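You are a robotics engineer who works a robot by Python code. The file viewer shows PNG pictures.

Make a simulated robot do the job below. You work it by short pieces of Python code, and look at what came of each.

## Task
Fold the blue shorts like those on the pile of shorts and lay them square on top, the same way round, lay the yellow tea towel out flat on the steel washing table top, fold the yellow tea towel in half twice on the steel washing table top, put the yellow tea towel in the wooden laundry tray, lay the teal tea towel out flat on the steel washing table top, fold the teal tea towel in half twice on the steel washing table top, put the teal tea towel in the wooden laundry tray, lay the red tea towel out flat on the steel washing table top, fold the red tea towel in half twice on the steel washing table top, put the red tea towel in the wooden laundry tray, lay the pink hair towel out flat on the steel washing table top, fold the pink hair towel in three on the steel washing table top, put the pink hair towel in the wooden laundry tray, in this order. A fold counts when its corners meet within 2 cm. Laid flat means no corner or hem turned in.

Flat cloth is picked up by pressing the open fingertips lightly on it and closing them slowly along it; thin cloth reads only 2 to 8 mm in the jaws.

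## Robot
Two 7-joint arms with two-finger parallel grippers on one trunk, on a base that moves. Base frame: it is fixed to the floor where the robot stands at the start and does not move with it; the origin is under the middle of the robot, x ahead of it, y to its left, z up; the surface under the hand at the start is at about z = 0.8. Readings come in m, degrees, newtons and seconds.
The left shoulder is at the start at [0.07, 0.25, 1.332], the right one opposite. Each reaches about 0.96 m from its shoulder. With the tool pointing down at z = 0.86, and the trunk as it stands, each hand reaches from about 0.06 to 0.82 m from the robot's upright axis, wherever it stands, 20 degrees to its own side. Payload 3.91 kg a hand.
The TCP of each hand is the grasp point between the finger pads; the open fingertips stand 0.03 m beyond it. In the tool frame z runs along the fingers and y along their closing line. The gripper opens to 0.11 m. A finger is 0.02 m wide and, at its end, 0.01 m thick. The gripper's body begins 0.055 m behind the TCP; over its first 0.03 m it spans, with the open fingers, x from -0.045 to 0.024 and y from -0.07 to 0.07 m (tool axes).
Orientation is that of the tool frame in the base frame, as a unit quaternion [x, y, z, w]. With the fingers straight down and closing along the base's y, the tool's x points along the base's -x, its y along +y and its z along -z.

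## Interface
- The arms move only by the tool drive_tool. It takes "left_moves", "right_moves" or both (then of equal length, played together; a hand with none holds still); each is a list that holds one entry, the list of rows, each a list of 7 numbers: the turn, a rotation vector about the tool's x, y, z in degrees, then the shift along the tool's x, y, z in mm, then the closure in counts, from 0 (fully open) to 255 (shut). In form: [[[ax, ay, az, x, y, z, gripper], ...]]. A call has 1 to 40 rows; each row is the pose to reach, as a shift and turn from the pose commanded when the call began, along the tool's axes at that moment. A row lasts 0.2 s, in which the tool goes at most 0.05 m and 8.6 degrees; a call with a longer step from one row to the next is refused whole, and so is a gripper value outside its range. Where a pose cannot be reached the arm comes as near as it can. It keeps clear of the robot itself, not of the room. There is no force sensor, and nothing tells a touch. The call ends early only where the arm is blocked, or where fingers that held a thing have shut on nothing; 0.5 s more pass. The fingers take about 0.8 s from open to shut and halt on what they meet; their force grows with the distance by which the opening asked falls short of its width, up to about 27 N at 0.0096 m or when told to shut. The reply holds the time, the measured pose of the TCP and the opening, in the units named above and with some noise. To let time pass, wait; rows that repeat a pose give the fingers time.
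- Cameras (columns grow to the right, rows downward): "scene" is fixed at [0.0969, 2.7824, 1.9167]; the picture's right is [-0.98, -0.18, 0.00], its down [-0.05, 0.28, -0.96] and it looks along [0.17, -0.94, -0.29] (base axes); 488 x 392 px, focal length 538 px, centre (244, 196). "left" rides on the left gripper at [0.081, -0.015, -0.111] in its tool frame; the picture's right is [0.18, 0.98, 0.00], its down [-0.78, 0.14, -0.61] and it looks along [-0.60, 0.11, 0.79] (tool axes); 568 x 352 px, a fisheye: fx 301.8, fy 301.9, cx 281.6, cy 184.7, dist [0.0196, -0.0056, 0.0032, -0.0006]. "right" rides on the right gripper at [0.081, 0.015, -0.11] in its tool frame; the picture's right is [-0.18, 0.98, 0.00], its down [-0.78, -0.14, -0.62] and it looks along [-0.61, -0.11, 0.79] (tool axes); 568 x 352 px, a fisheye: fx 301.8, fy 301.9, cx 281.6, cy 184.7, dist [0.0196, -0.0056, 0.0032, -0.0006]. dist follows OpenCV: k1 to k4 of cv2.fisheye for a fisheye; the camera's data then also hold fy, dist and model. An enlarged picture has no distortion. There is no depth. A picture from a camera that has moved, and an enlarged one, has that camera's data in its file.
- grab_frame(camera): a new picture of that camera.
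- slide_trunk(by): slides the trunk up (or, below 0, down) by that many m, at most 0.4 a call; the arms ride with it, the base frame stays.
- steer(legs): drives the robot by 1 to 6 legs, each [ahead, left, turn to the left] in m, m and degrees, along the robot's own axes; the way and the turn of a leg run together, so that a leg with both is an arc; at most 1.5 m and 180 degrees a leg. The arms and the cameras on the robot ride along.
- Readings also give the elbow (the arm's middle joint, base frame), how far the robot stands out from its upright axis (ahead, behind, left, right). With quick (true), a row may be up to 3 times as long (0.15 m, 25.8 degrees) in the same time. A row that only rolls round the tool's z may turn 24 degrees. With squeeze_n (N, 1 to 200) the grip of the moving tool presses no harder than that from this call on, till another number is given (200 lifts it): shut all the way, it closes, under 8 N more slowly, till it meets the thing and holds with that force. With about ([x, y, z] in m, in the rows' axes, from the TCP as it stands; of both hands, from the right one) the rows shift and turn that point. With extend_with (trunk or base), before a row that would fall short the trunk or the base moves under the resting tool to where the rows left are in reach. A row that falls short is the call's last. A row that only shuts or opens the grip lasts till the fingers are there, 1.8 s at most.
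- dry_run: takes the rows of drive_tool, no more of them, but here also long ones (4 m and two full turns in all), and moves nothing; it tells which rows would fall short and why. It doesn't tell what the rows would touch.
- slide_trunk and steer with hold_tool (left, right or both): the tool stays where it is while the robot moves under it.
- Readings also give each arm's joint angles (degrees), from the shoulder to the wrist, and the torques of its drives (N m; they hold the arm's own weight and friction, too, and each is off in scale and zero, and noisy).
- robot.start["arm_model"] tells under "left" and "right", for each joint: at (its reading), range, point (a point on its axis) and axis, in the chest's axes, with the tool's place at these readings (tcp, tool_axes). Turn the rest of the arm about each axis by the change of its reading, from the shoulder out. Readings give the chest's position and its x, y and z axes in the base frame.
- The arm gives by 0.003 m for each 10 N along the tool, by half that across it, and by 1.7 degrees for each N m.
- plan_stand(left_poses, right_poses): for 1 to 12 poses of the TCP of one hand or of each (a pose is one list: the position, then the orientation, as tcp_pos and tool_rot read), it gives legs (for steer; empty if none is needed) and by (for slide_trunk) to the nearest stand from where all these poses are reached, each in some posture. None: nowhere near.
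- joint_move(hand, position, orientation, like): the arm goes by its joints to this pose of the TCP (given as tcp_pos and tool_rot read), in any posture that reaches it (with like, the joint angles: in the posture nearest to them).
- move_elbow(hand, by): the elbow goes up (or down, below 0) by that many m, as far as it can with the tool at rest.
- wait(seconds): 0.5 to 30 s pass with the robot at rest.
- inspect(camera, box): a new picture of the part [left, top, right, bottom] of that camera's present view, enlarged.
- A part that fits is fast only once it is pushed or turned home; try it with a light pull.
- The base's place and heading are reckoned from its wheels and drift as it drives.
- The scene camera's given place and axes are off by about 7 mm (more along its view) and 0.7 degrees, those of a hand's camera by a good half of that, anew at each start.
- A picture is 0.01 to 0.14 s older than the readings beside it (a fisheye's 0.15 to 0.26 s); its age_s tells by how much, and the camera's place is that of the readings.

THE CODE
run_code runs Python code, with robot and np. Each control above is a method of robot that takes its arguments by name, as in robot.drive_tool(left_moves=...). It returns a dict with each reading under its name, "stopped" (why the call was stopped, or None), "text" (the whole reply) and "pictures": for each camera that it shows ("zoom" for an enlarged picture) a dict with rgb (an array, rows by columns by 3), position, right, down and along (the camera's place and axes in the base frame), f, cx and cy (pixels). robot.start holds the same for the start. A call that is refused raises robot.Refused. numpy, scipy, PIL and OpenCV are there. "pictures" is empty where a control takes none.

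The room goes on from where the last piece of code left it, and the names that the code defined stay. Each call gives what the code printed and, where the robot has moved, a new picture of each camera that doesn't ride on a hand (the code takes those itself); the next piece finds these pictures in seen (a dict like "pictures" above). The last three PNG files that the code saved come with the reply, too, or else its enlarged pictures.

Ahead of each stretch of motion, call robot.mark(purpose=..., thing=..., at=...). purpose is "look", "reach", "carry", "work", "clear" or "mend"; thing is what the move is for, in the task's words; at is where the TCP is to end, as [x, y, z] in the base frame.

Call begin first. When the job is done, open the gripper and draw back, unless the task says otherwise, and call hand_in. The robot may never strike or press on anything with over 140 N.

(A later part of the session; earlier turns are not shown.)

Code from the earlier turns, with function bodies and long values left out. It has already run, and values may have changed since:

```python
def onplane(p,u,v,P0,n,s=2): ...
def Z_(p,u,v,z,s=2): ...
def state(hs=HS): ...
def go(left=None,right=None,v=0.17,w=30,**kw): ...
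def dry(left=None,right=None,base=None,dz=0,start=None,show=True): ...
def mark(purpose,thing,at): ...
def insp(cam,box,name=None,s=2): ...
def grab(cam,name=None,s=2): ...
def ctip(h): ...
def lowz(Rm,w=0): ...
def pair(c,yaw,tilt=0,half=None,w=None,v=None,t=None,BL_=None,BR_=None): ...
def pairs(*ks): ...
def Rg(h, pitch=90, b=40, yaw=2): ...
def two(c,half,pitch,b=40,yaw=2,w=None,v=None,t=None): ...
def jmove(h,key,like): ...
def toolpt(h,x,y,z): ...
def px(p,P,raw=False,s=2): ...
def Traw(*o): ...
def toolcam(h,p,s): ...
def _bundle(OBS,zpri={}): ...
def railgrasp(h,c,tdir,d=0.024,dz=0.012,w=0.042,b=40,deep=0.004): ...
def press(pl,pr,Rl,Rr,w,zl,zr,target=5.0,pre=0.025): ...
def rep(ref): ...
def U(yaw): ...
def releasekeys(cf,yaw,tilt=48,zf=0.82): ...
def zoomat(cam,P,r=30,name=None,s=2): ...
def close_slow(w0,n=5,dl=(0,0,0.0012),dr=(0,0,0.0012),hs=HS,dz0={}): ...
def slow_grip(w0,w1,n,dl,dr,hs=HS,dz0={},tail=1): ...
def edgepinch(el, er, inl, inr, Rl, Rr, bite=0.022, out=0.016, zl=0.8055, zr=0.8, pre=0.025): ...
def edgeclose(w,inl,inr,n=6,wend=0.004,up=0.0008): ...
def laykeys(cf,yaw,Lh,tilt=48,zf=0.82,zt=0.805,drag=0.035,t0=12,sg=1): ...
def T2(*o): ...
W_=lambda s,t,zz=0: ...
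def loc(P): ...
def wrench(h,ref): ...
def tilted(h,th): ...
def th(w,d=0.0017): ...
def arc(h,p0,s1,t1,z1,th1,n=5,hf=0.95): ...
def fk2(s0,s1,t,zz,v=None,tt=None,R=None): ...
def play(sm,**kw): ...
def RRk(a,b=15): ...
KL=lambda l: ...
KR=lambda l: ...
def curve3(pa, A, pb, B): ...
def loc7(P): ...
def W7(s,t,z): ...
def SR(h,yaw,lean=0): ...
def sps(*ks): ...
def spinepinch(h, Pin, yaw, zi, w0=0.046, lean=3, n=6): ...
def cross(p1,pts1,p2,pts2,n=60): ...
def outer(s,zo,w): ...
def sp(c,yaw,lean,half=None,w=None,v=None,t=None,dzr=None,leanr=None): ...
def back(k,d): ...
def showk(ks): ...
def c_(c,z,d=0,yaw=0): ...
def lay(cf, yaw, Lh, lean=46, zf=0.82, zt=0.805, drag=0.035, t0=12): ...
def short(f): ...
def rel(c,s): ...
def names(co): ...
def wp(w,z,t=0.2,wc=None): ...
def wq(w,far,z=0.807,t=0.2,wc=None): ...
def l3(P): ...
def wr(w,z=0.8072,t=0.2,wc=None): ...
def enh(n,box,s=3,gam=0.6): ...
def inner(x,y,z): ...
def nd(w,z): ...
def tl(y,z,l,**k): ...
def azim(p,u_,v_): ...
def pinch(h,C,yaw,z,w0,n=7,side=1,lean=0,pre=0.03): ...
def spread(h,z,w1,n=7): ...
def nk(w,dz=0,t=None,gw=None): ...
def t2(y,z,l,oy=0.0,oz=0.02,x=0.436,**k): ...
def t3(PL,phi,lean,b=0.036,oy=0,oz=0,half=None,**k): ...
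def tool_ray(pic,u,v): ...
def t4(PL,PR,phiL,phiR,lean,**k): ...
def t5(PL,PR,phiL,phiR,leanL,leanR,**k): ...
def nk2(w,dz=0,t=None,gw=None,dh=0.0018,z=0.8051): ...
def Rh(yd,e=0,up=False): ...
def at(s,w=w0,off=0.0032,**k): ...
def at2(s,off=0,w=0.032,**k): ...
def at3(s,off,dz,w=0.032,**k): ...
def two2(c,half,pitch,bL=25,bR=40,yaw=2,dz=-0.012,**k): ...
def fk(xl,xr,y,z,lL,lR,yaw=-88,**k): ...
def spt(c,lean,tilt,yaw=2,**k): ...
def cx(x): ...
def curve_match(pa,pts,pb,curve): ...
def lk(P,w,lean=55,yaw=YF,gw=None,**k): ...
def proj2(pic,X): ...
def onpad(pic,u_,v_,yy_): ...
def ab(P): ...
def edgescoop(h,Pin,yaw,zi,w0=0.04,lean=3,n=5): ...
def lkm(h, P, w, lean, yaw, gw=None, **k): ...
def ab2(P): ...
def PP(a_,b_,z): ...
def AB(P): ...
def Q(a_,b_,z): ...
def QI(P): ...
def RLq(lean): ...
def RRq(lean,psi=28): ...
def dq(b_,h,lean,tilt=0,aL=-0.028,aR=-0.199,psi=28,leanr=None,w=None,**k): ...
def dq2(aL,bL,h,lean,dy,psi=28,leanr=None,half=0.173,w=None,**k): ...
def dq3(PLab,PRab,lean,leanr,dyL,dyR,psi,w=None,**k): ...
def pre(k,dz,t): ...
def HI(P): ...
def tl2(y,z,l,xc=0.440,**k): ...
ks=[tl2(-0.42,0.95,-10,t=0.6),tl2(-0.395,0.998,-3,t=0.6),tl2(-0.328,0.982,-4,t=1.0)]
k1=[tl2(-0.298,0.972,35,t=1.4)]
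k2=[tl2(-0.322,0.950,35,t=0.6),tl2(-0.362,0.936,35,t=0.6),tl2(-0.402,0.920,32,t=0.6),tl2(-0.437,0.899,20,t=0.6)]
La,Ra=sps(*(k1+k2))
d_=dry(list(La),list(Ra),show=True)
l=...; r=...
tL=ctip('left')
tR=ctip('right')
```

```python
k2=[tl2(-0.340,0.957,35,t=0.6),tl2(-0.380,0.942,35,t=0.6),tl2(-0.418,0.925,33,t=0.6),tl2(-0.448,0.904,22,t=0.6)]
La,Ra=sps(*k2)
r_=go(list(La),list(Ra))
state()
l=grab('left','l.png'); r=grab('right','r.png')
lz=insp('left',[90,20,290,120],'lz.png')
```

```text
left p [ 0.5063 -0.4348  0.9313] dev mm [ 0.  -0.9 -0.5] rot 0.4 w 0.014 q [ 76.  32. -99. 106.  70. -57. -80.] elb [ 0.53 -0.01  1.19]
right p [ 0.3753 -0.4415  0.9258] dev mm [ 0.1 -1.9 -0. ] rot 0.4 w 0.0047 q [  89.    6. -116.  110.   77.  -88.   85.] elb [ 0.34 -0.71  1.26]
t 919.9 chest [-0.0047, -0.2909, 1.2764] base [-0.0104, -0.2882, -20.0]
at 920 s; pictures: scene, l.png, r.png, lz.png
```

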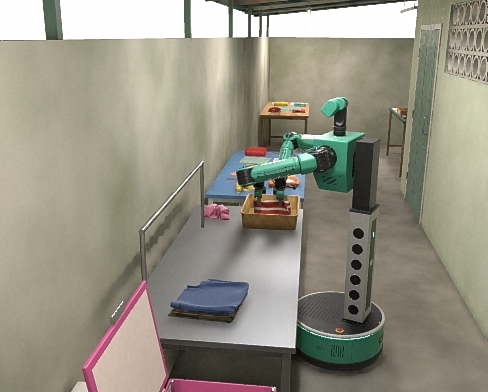

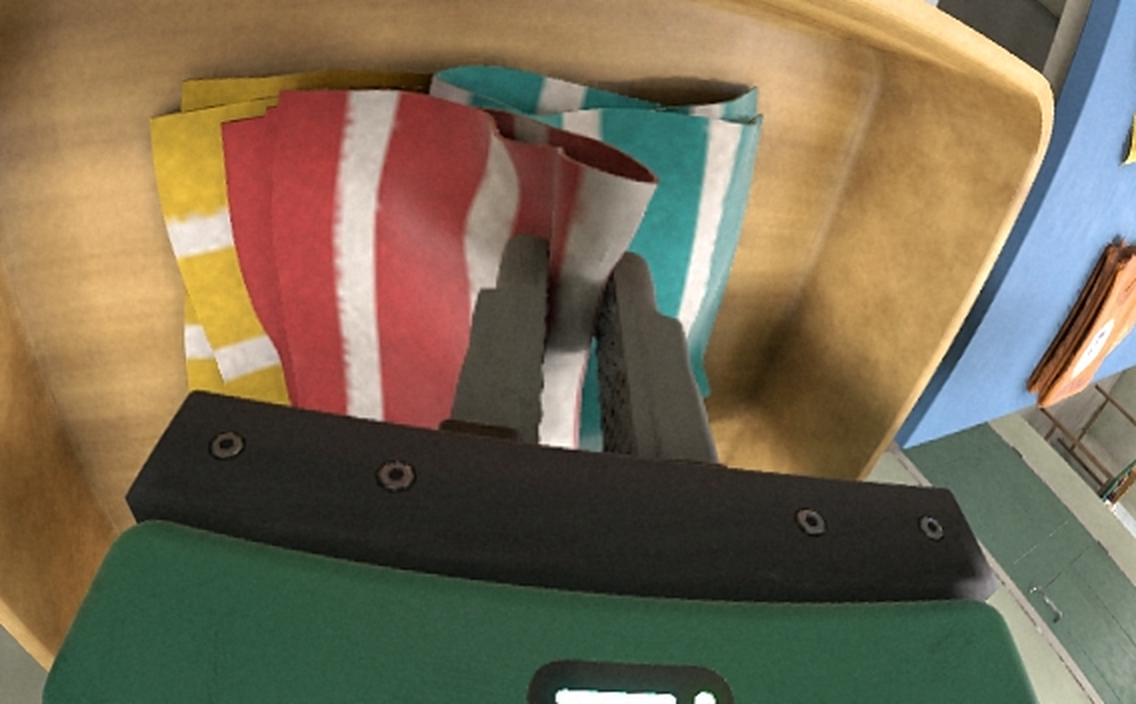

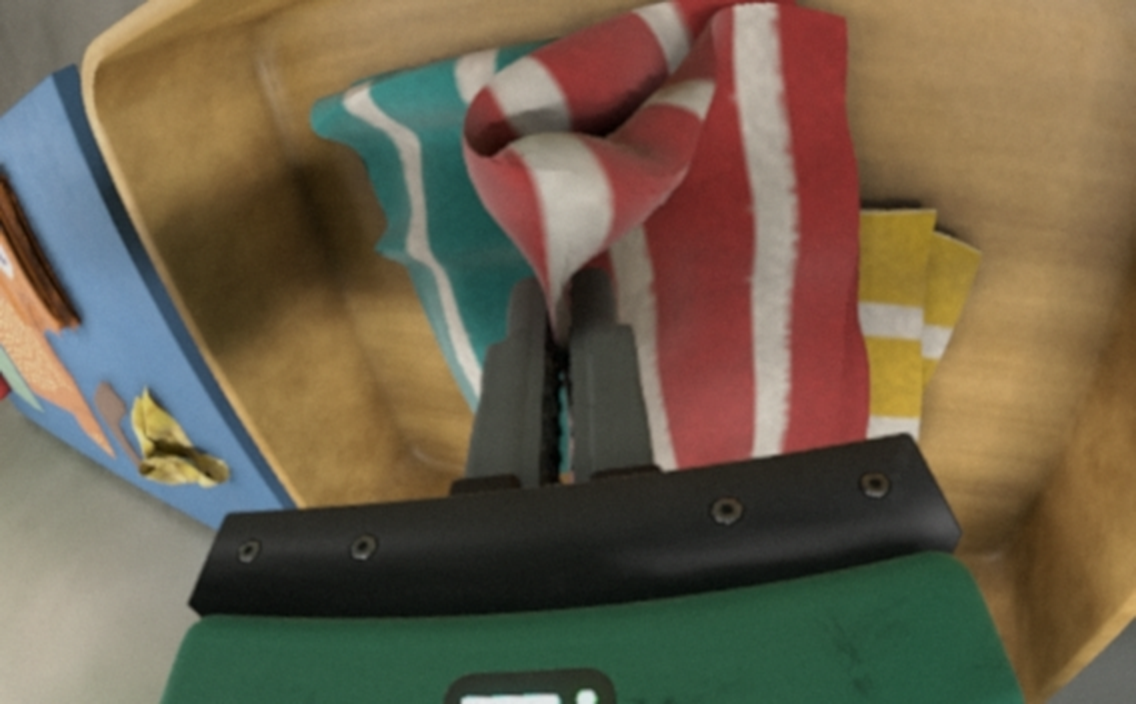

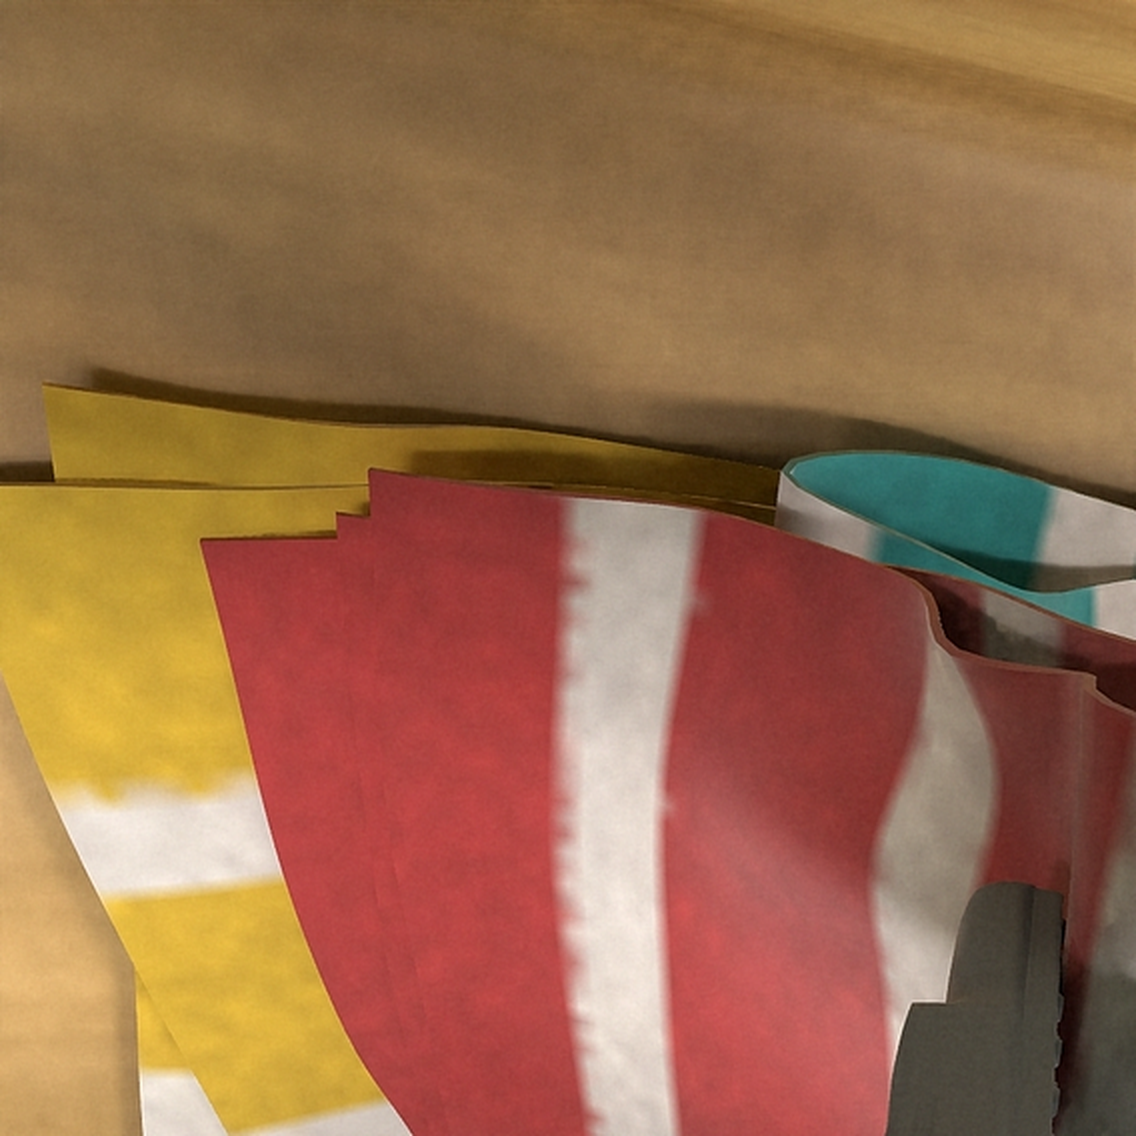

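```python
q3=Z_(lz,201,539,0.827); q2=Z_(lz,337,513,0.829); q1=Z_(lz,369,467,0.832)
print(q3,q2,q1,[round(float(np.linalg.norm(p-q)),4) for p,q in [(q3,q2),(q3,q1),(q2,q1)]])
print('L4 stripe',Z_(lz,985,592,0.86),Z_(lz,1062,622,0.865),' yellow',Z_(lz,43,383,0.819),Z_(l,150,118,0.824))
lz2=insp('left',[95,25,175,85],'lz2.png')
rz=insp('right',[310,0,450,80],'rz.png')
```

```text
[ 0.5215 -0.351   0.827 ] [ 0.527  -0.3659  0.829 ] [ 0.5333 -0.37    0.832 ] [0.0161, 0.023, 0.0081]
L4 stripe [ 0.5353 -0.4385  0.86  ] [ 0.5342 -0.4473  0.865 ]  yellow [ 0.5344 -0.3369  0.819 ] [ 0.5236 -0.3262  0.824 ]
at 920 s; pictures: lz2.png, rz.png
```

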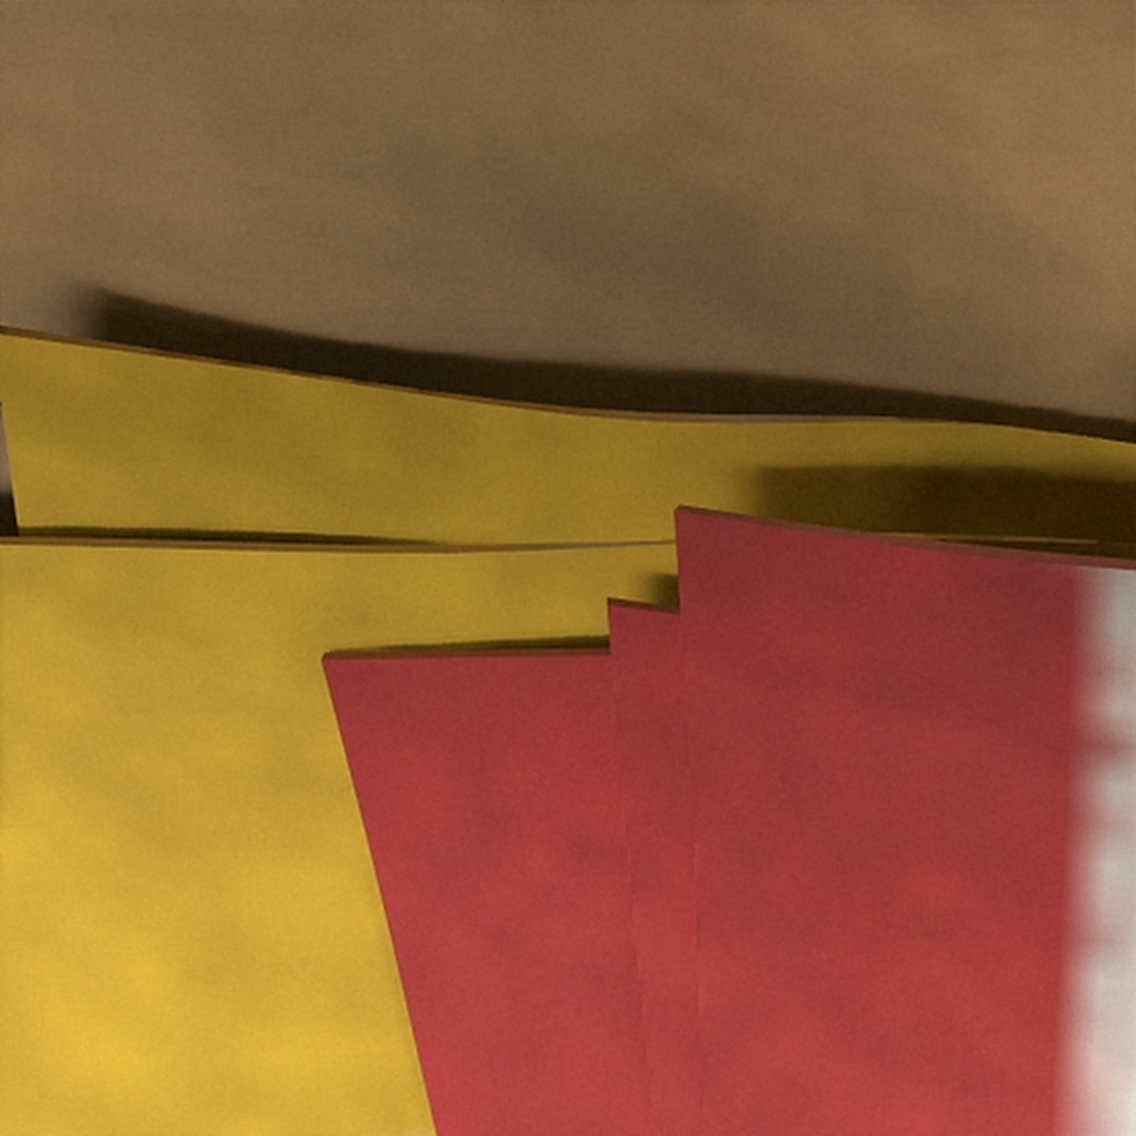

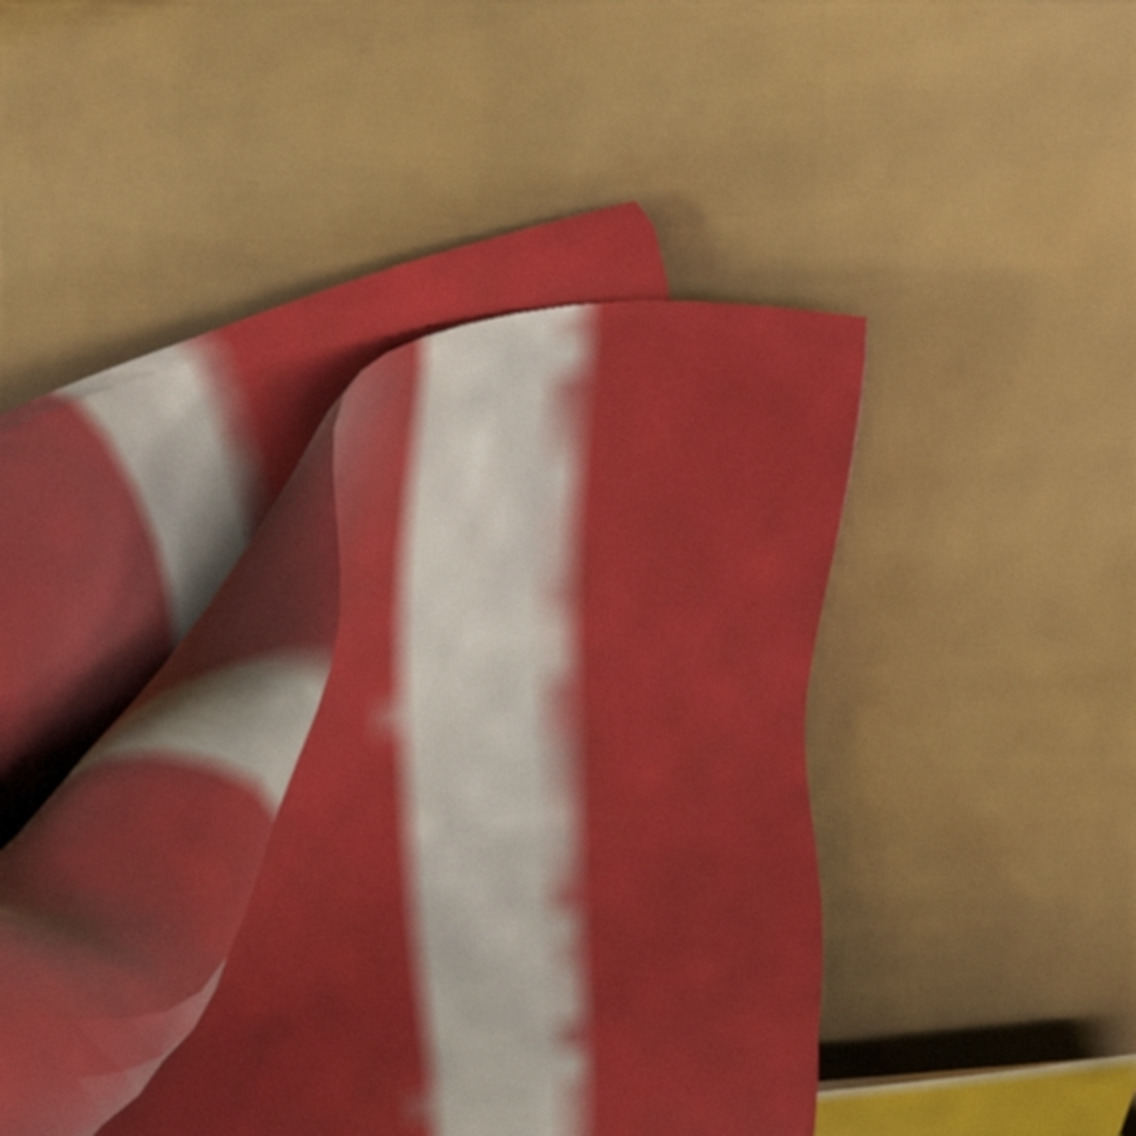

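```python
print('A-B',Z_(rz,636,202,0.812),Z_(rz,865,318,0.817))
def t6(xc,y,z,l,yaw,dzr=-0.006,**k): return sp([xc,y,z],yaw,l,dzr=dzr,**k)
ks=[t6(0.438,-0.417,0.932,32,-81,-0.012,t=0.8),t6(0.434,-0.389,0.945,39,-76,-0.018,t=0.8),t6(0.433,-0.420,0.932,39,-80,-0.014,t=0.8),t6(0.435,-0.445,0.908,28,-86,-0.008,t=0.6)]
La,Ra=sps(*ks)
d_=dry(list(La),list(Ra),show=True)
if 'every row' in d_['text']:
    mark('mend','red tea towel',[0.50,-0.44,0.908])
    r_=go(list(La),list(Ra))
    state()
    l=grab('left','l.png'); r=grab('right','r.png')
    lz=insp('left',[70,20,270,120],'lz.png')
```

```text
A-B [ 0.3001 -0.3998  0.812 ] [ 0.3099 -0.3804  0.817 ]
15 rows: every row is in reach
left p [ 0.4997 -0.4276  0.9345] dev mm [ 0.2 -1.3  0. ] rot 0.4 w 0.014 q [ 76.  36. -99. 110.  66. -50. -77.] elb [0.52 0.02 1.19]
right p [ 0.3692 -0.4378  0.9255] dev mm [ 0.7 -2.2 -1. ] rot 0.2 w 0.0043 q [  89.    2. -118.  109.   77.  -91.   87.] elb [ 0.35 -0.68  1.26]
t 923.4 chest [-0.0048, -0.2911, 1.2777] base [-0.0104, -0.2881, -20.0]
at 924 s; pictures: scene, l.png, r.png, lz.png
```

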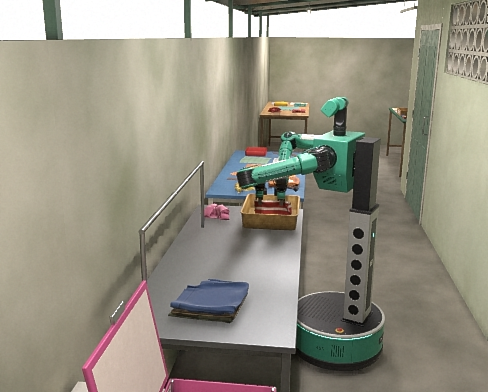

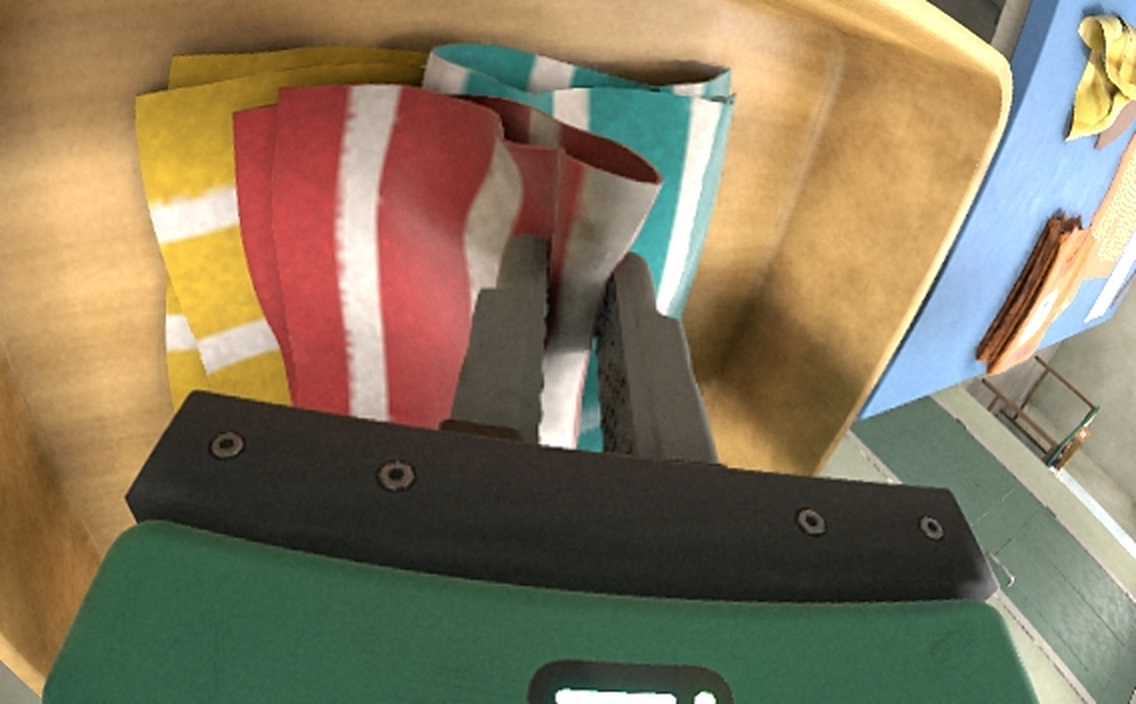

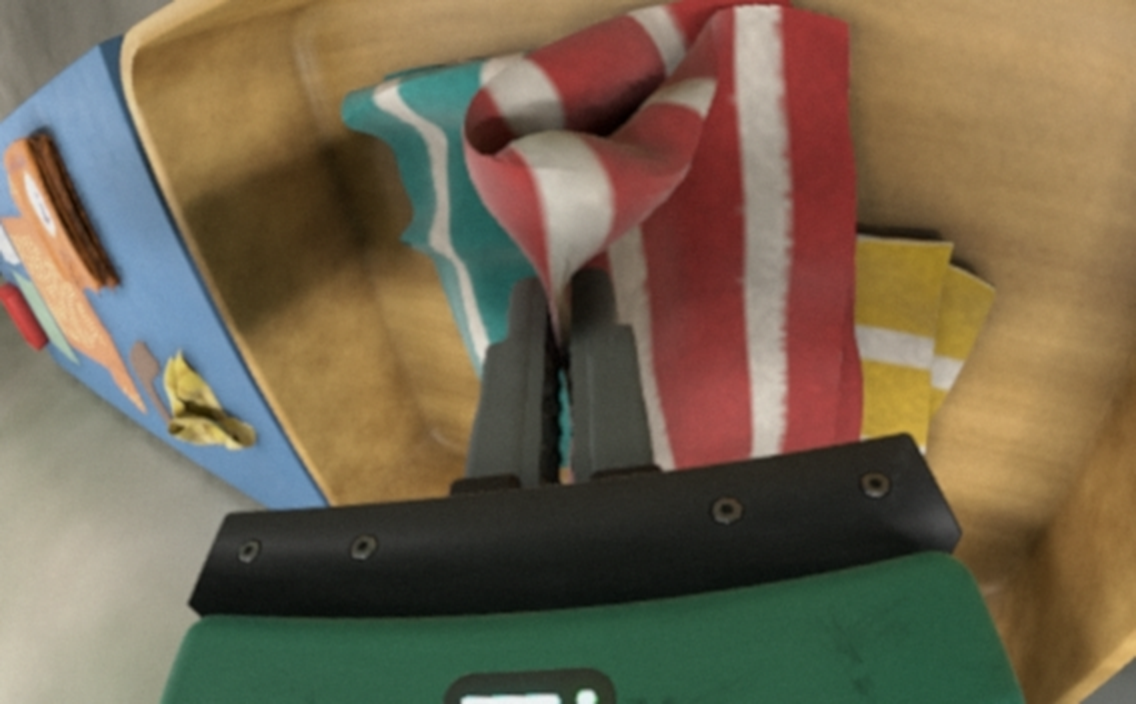

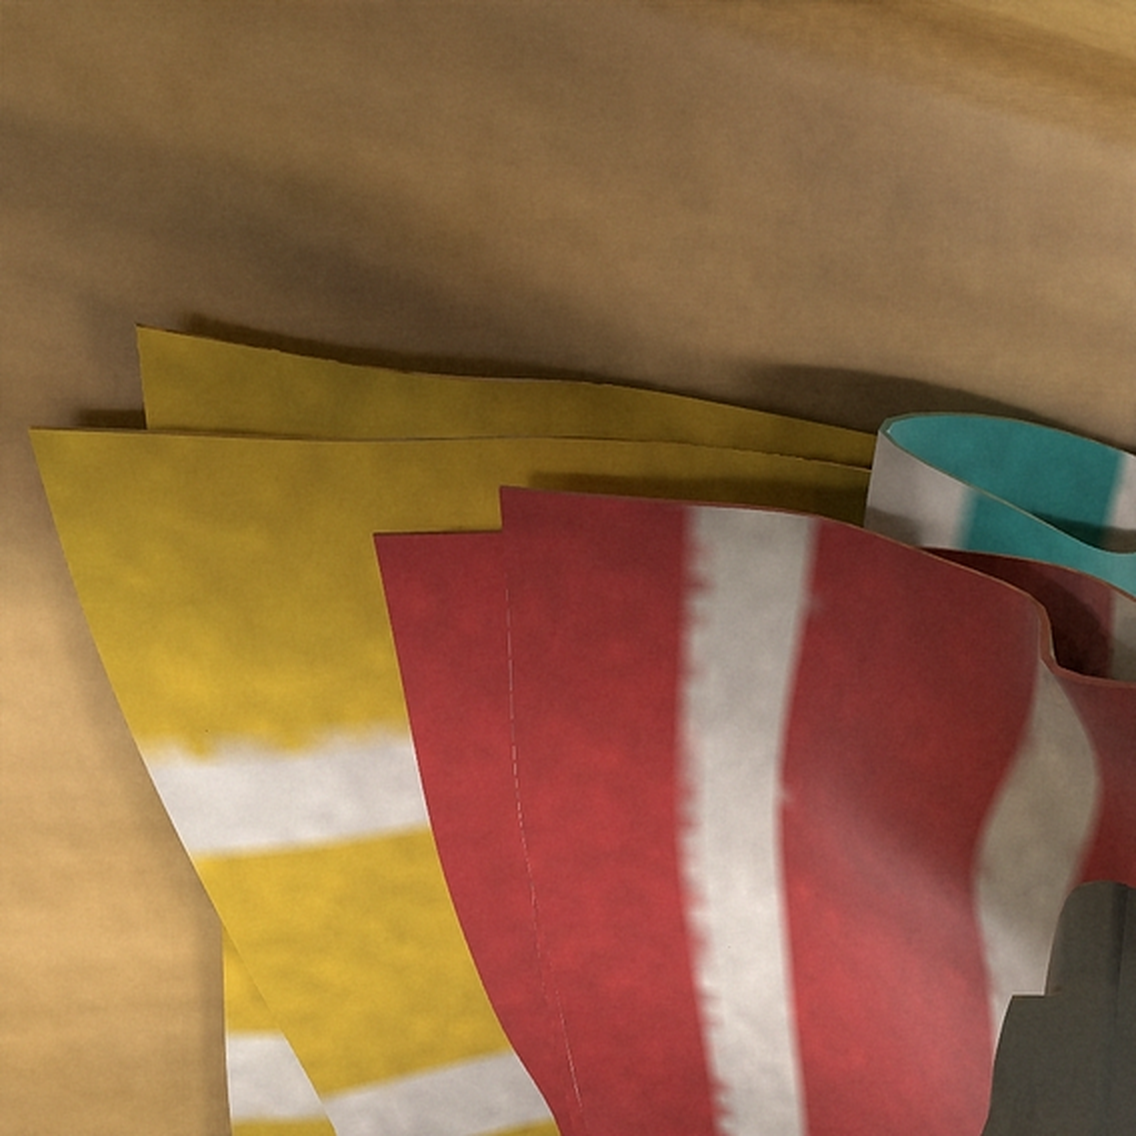

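```python
q3=Z_(lz,374,533,0.827); q1=Z_(lz,500,486,0.832)
print(q3,q1,round(float(np.linalg.norm(q3-q1)),4),round(float(np.linalg.norm((q3-q1)[:2])),4))
print('yellow',Z_(lz,136,324,0.819),Z_(lz,29,429,0.824))
lz2=insp('left',[105,25,165,85],'lz2.png')
lz3=insp('left',[200,20,340,110],'lz3.png')
rz=insp('right',[310,0,450,80],'rz.png')
```

```text
[ 0.5174 -0.358   0.827 ] [ 0.526 -0.372  0.832] 0.0172 0.0165
yellow [ 0.5344 -0.3375  0.819 ] [ 0.523  -0.3264  0.824 ]
at 924 s; pictures: lz2.png, lz3.png, rz.png
```

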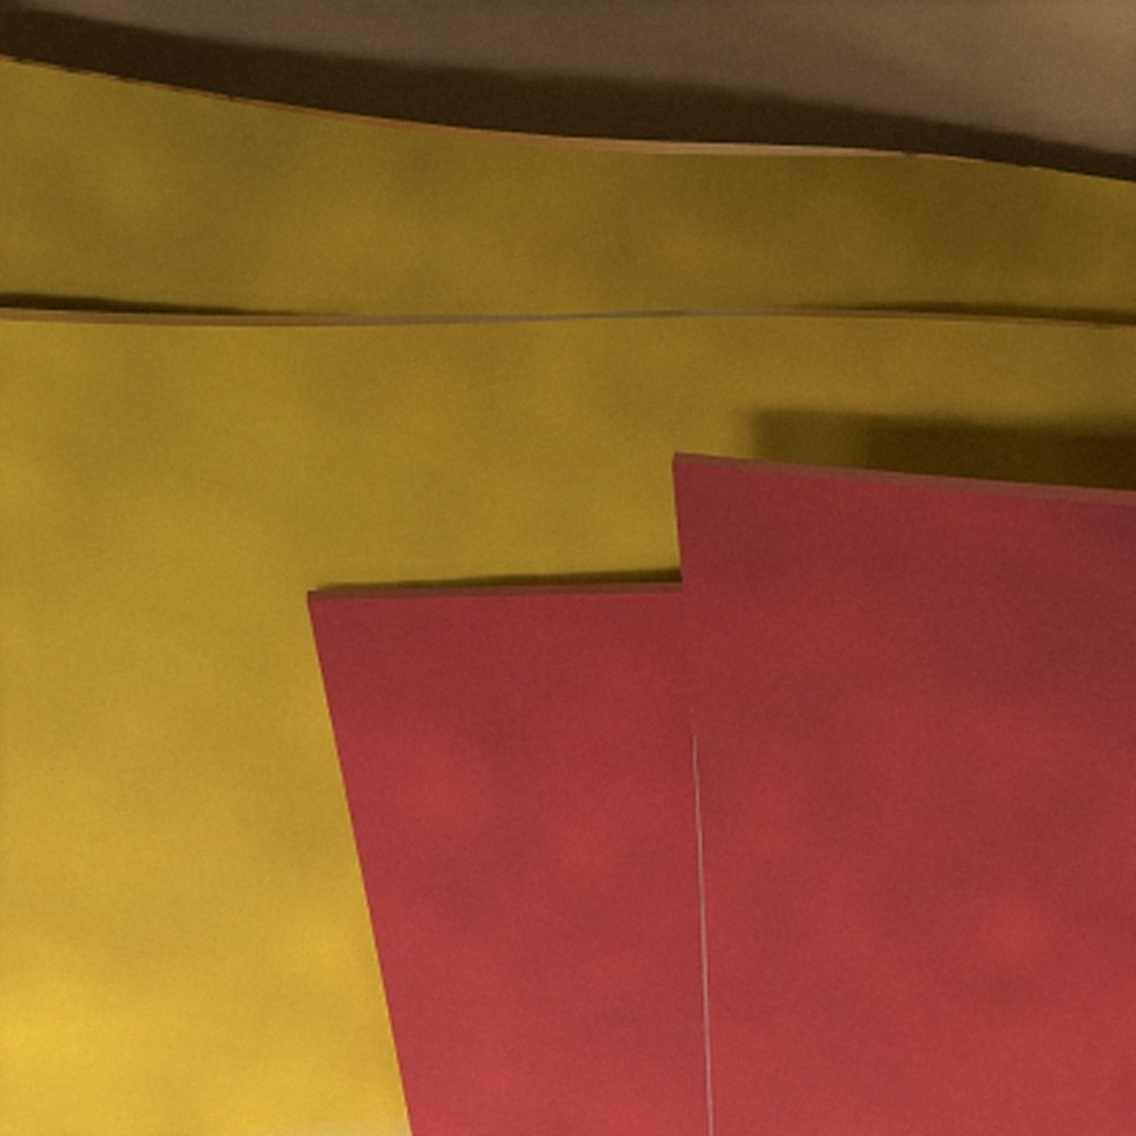

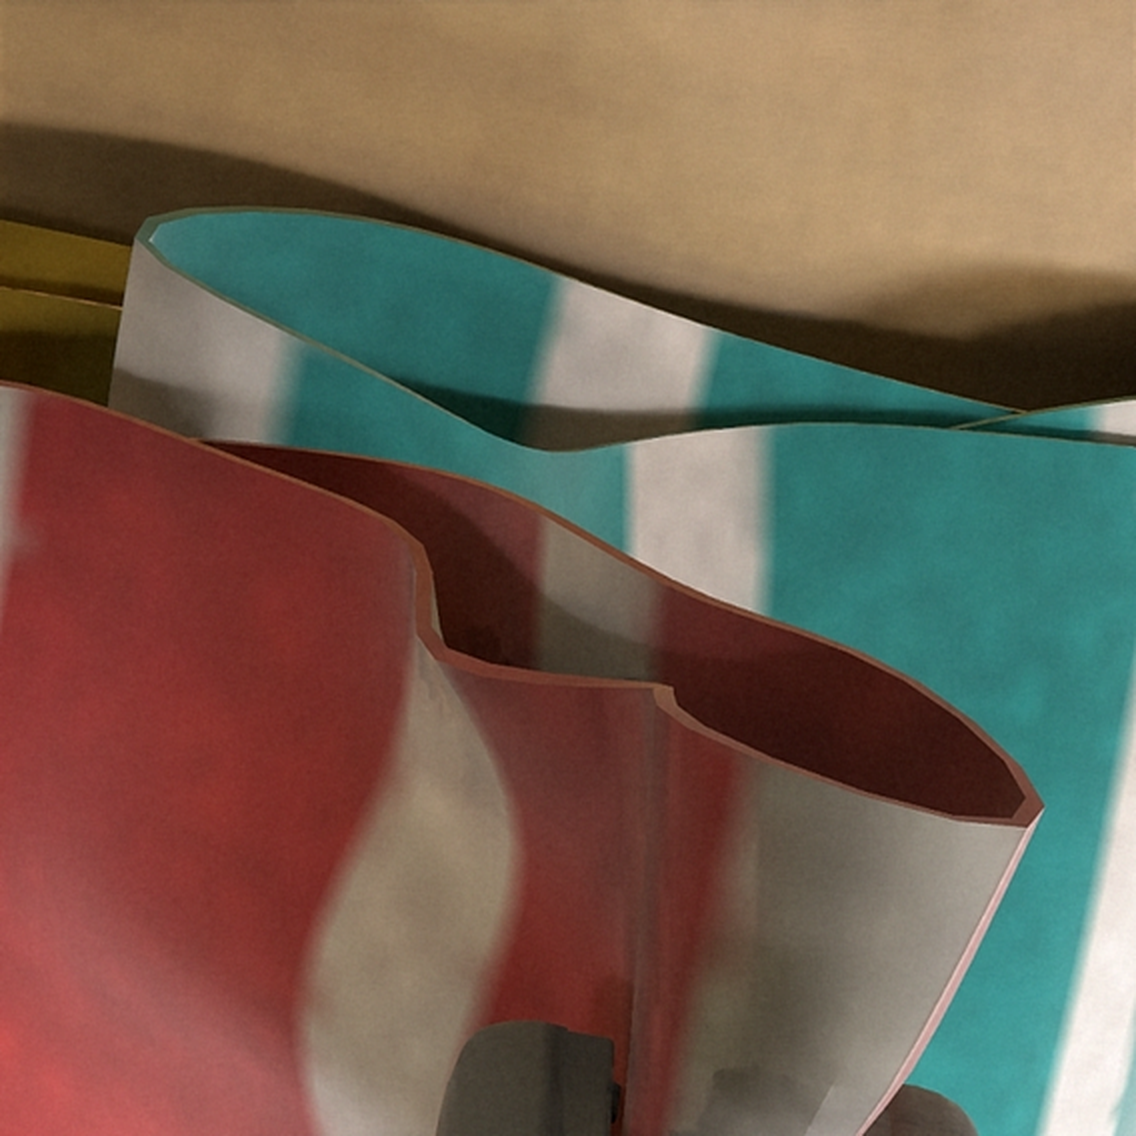

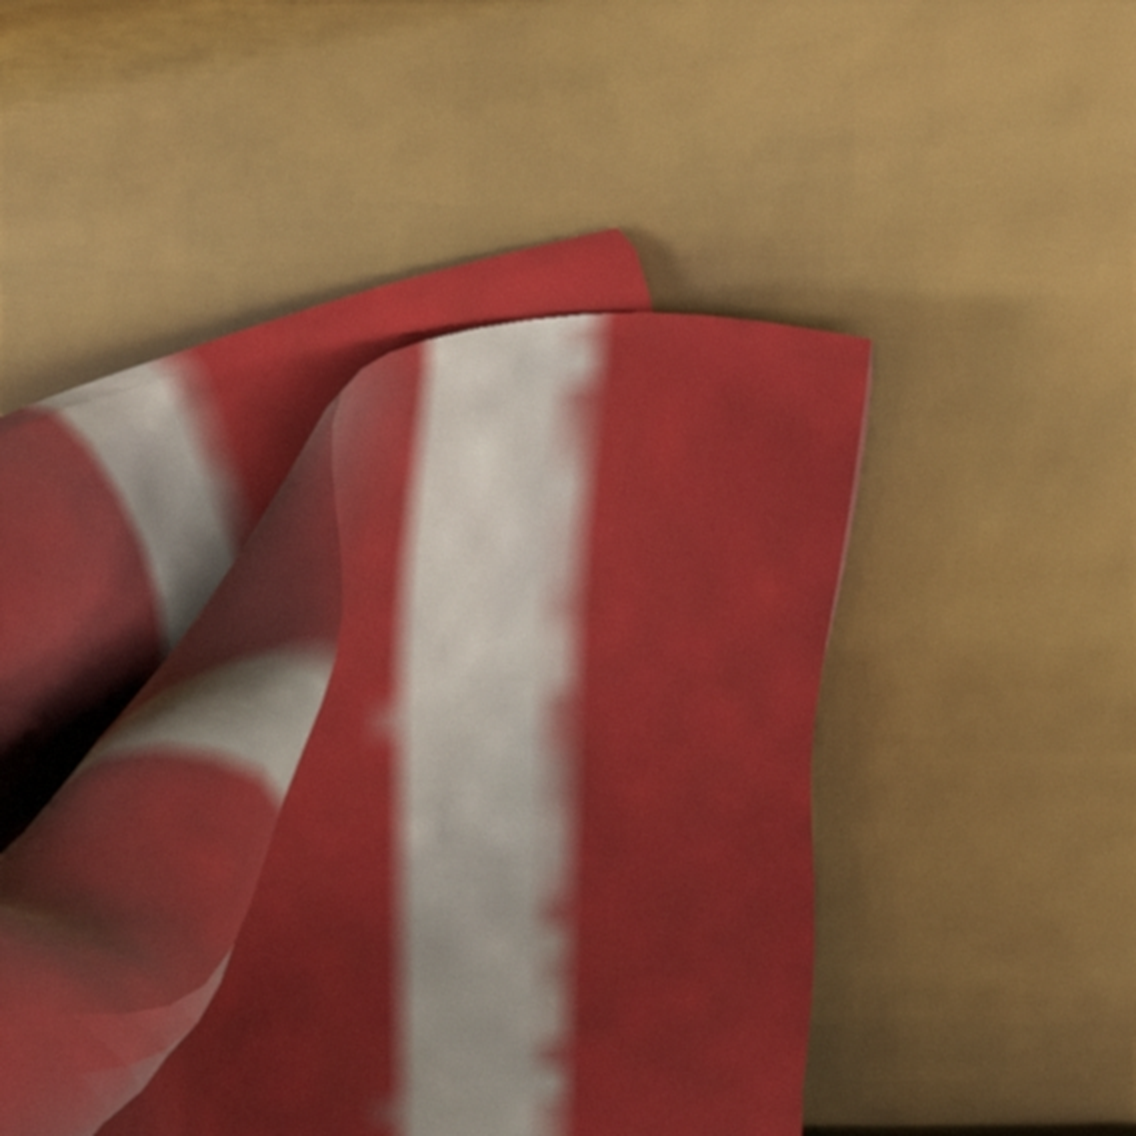

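```python
print(state())
a=grab('left','l.png'); b=grab('right','r.png'); c=insp('scene',[240,170,310,235],'s.png')
```

```text
left p [ 0.4997 -0.4276  0.9345] dev mm [ 0.2 -1.3  0. ] rot 0.4 w 0.014 q [ 76.  36. -99. 110.  66. -50. -77.] elb [0.52 0.02 1.19]
right p [ 0.3692 -0.4378  0.9255] dev mm [ 0.7 -2.2 -1. ] rot 0.2 w 0.0043 q [  89.    2. -118.  109.   77.  -91.   87.] elb [ 0.35 -0.68  1.26]
t 923.4 chest [-0.0048, -0.2911, 1.2777] base [-0.0104, -0.2881, -20.0]
None
at 924 s; pictures: l.png, r.png, s.png
```

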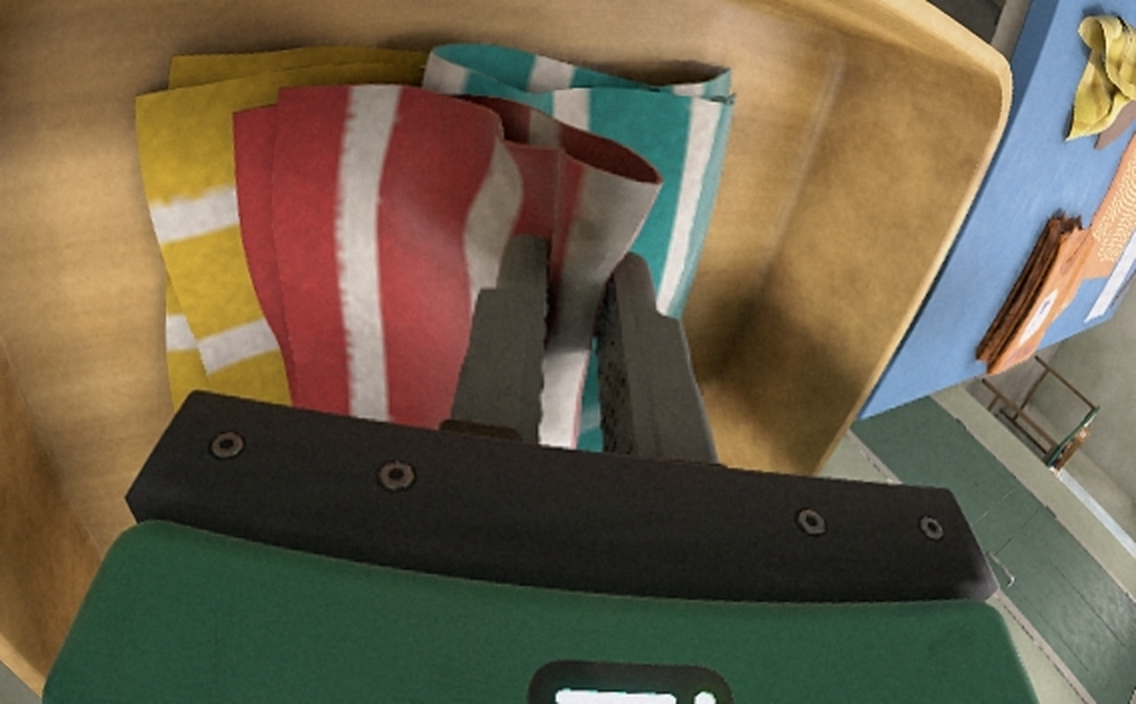

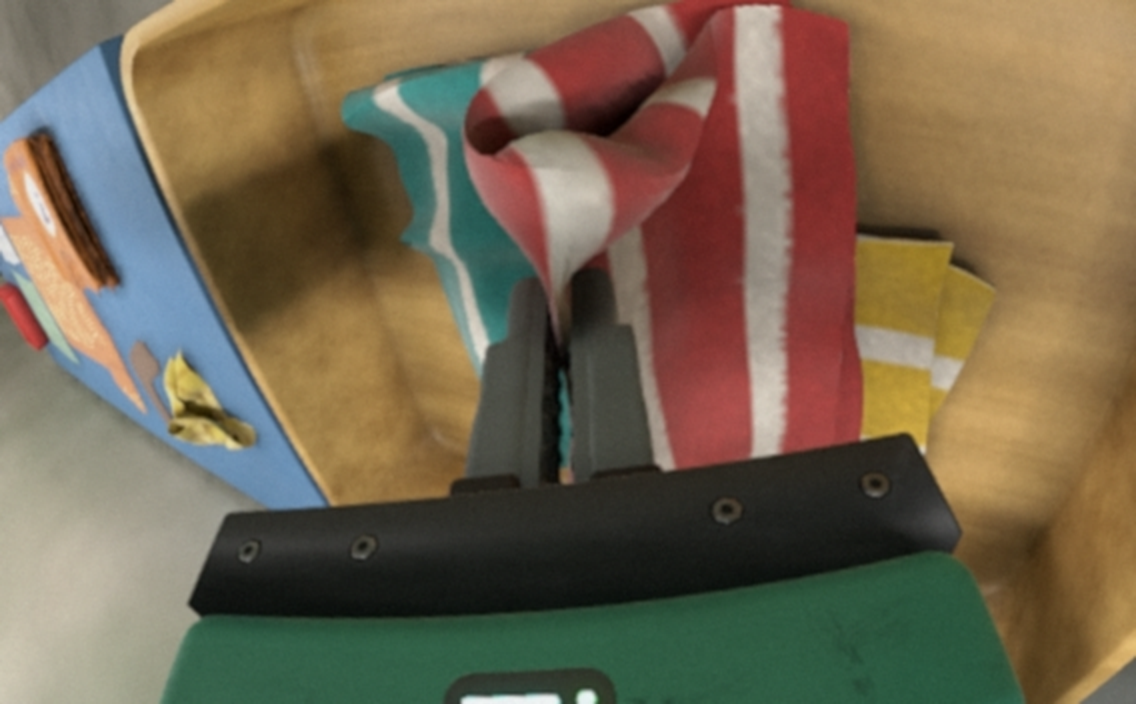

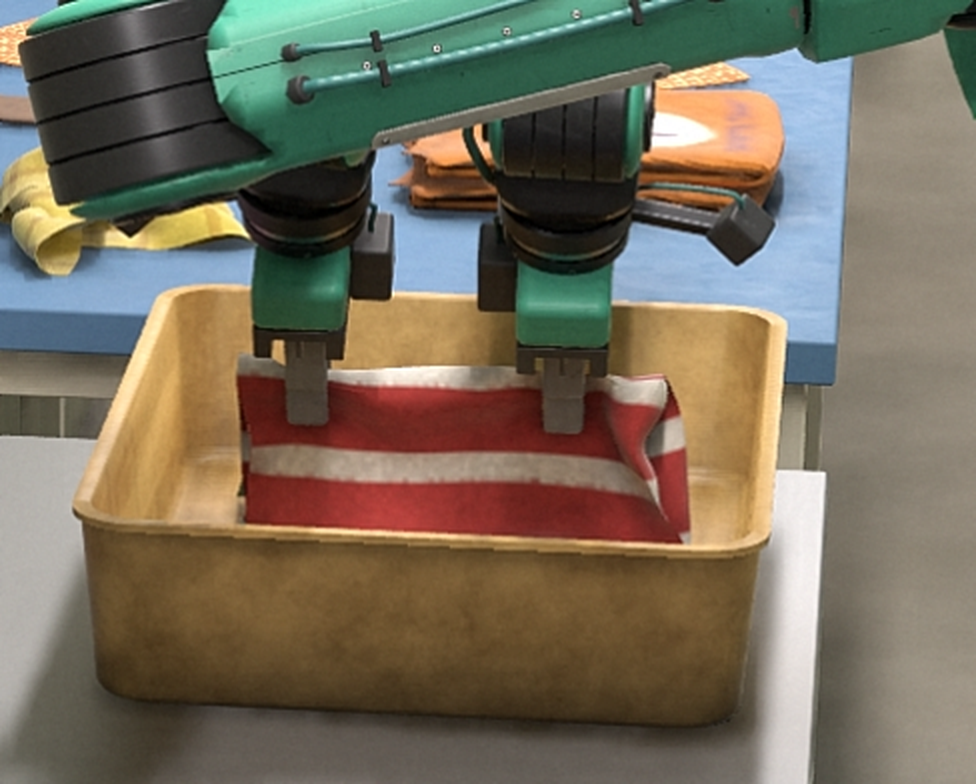

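```python
La,Ra=sps(t6(0.435,-0.458,0.888,10,-86,-0.008,v=0.05),t6(0.435,-0.468,0.868,-15,-86,-0.007,v=0.05),t6(0.435,-0.472,0.858,-35,-86,-0.006,v=0.05))
r=dry(La,Ra); print(r['text'][:300])
if 'every row' in r['text']:
    mark('carry','red tea towel',La[-1][0] if False else [0.50,-0.485,0.883])
    go(La,Ra,v=0.06,w=25); state()
    a=grab('left','l.png'); b=grab('right','r.png'); c=insp('scene',[240,170,310,235],'s.png')
```

```text
11 rows: every row is in reach
every row is in reach
left p [ 0.5017 -0.4857  0.8817] dev mm [ 0.1 -1.1 -0.9] rot 0.5 w 0.014 q [  78.   -5. -112.   62.   90. -102.  -87.] elb [ 0.49 -0.26  1.19]
right p [ 0.3711 -0.4958  0.8759] dev mm [ 0.4 -2.1 -0.7] rot 0.2 w 0.0043 q [  71.   40. -105.  109.   96.  -45.   35.] elb [ 0.17 -0.88  1.17]
t 927.3 chest [-0.0055, -0.2932, 1.2756] base [-0.0104, -0.2882, -20.0]
at 927 s; pictures: scene, l.png, r.png, s.png
```

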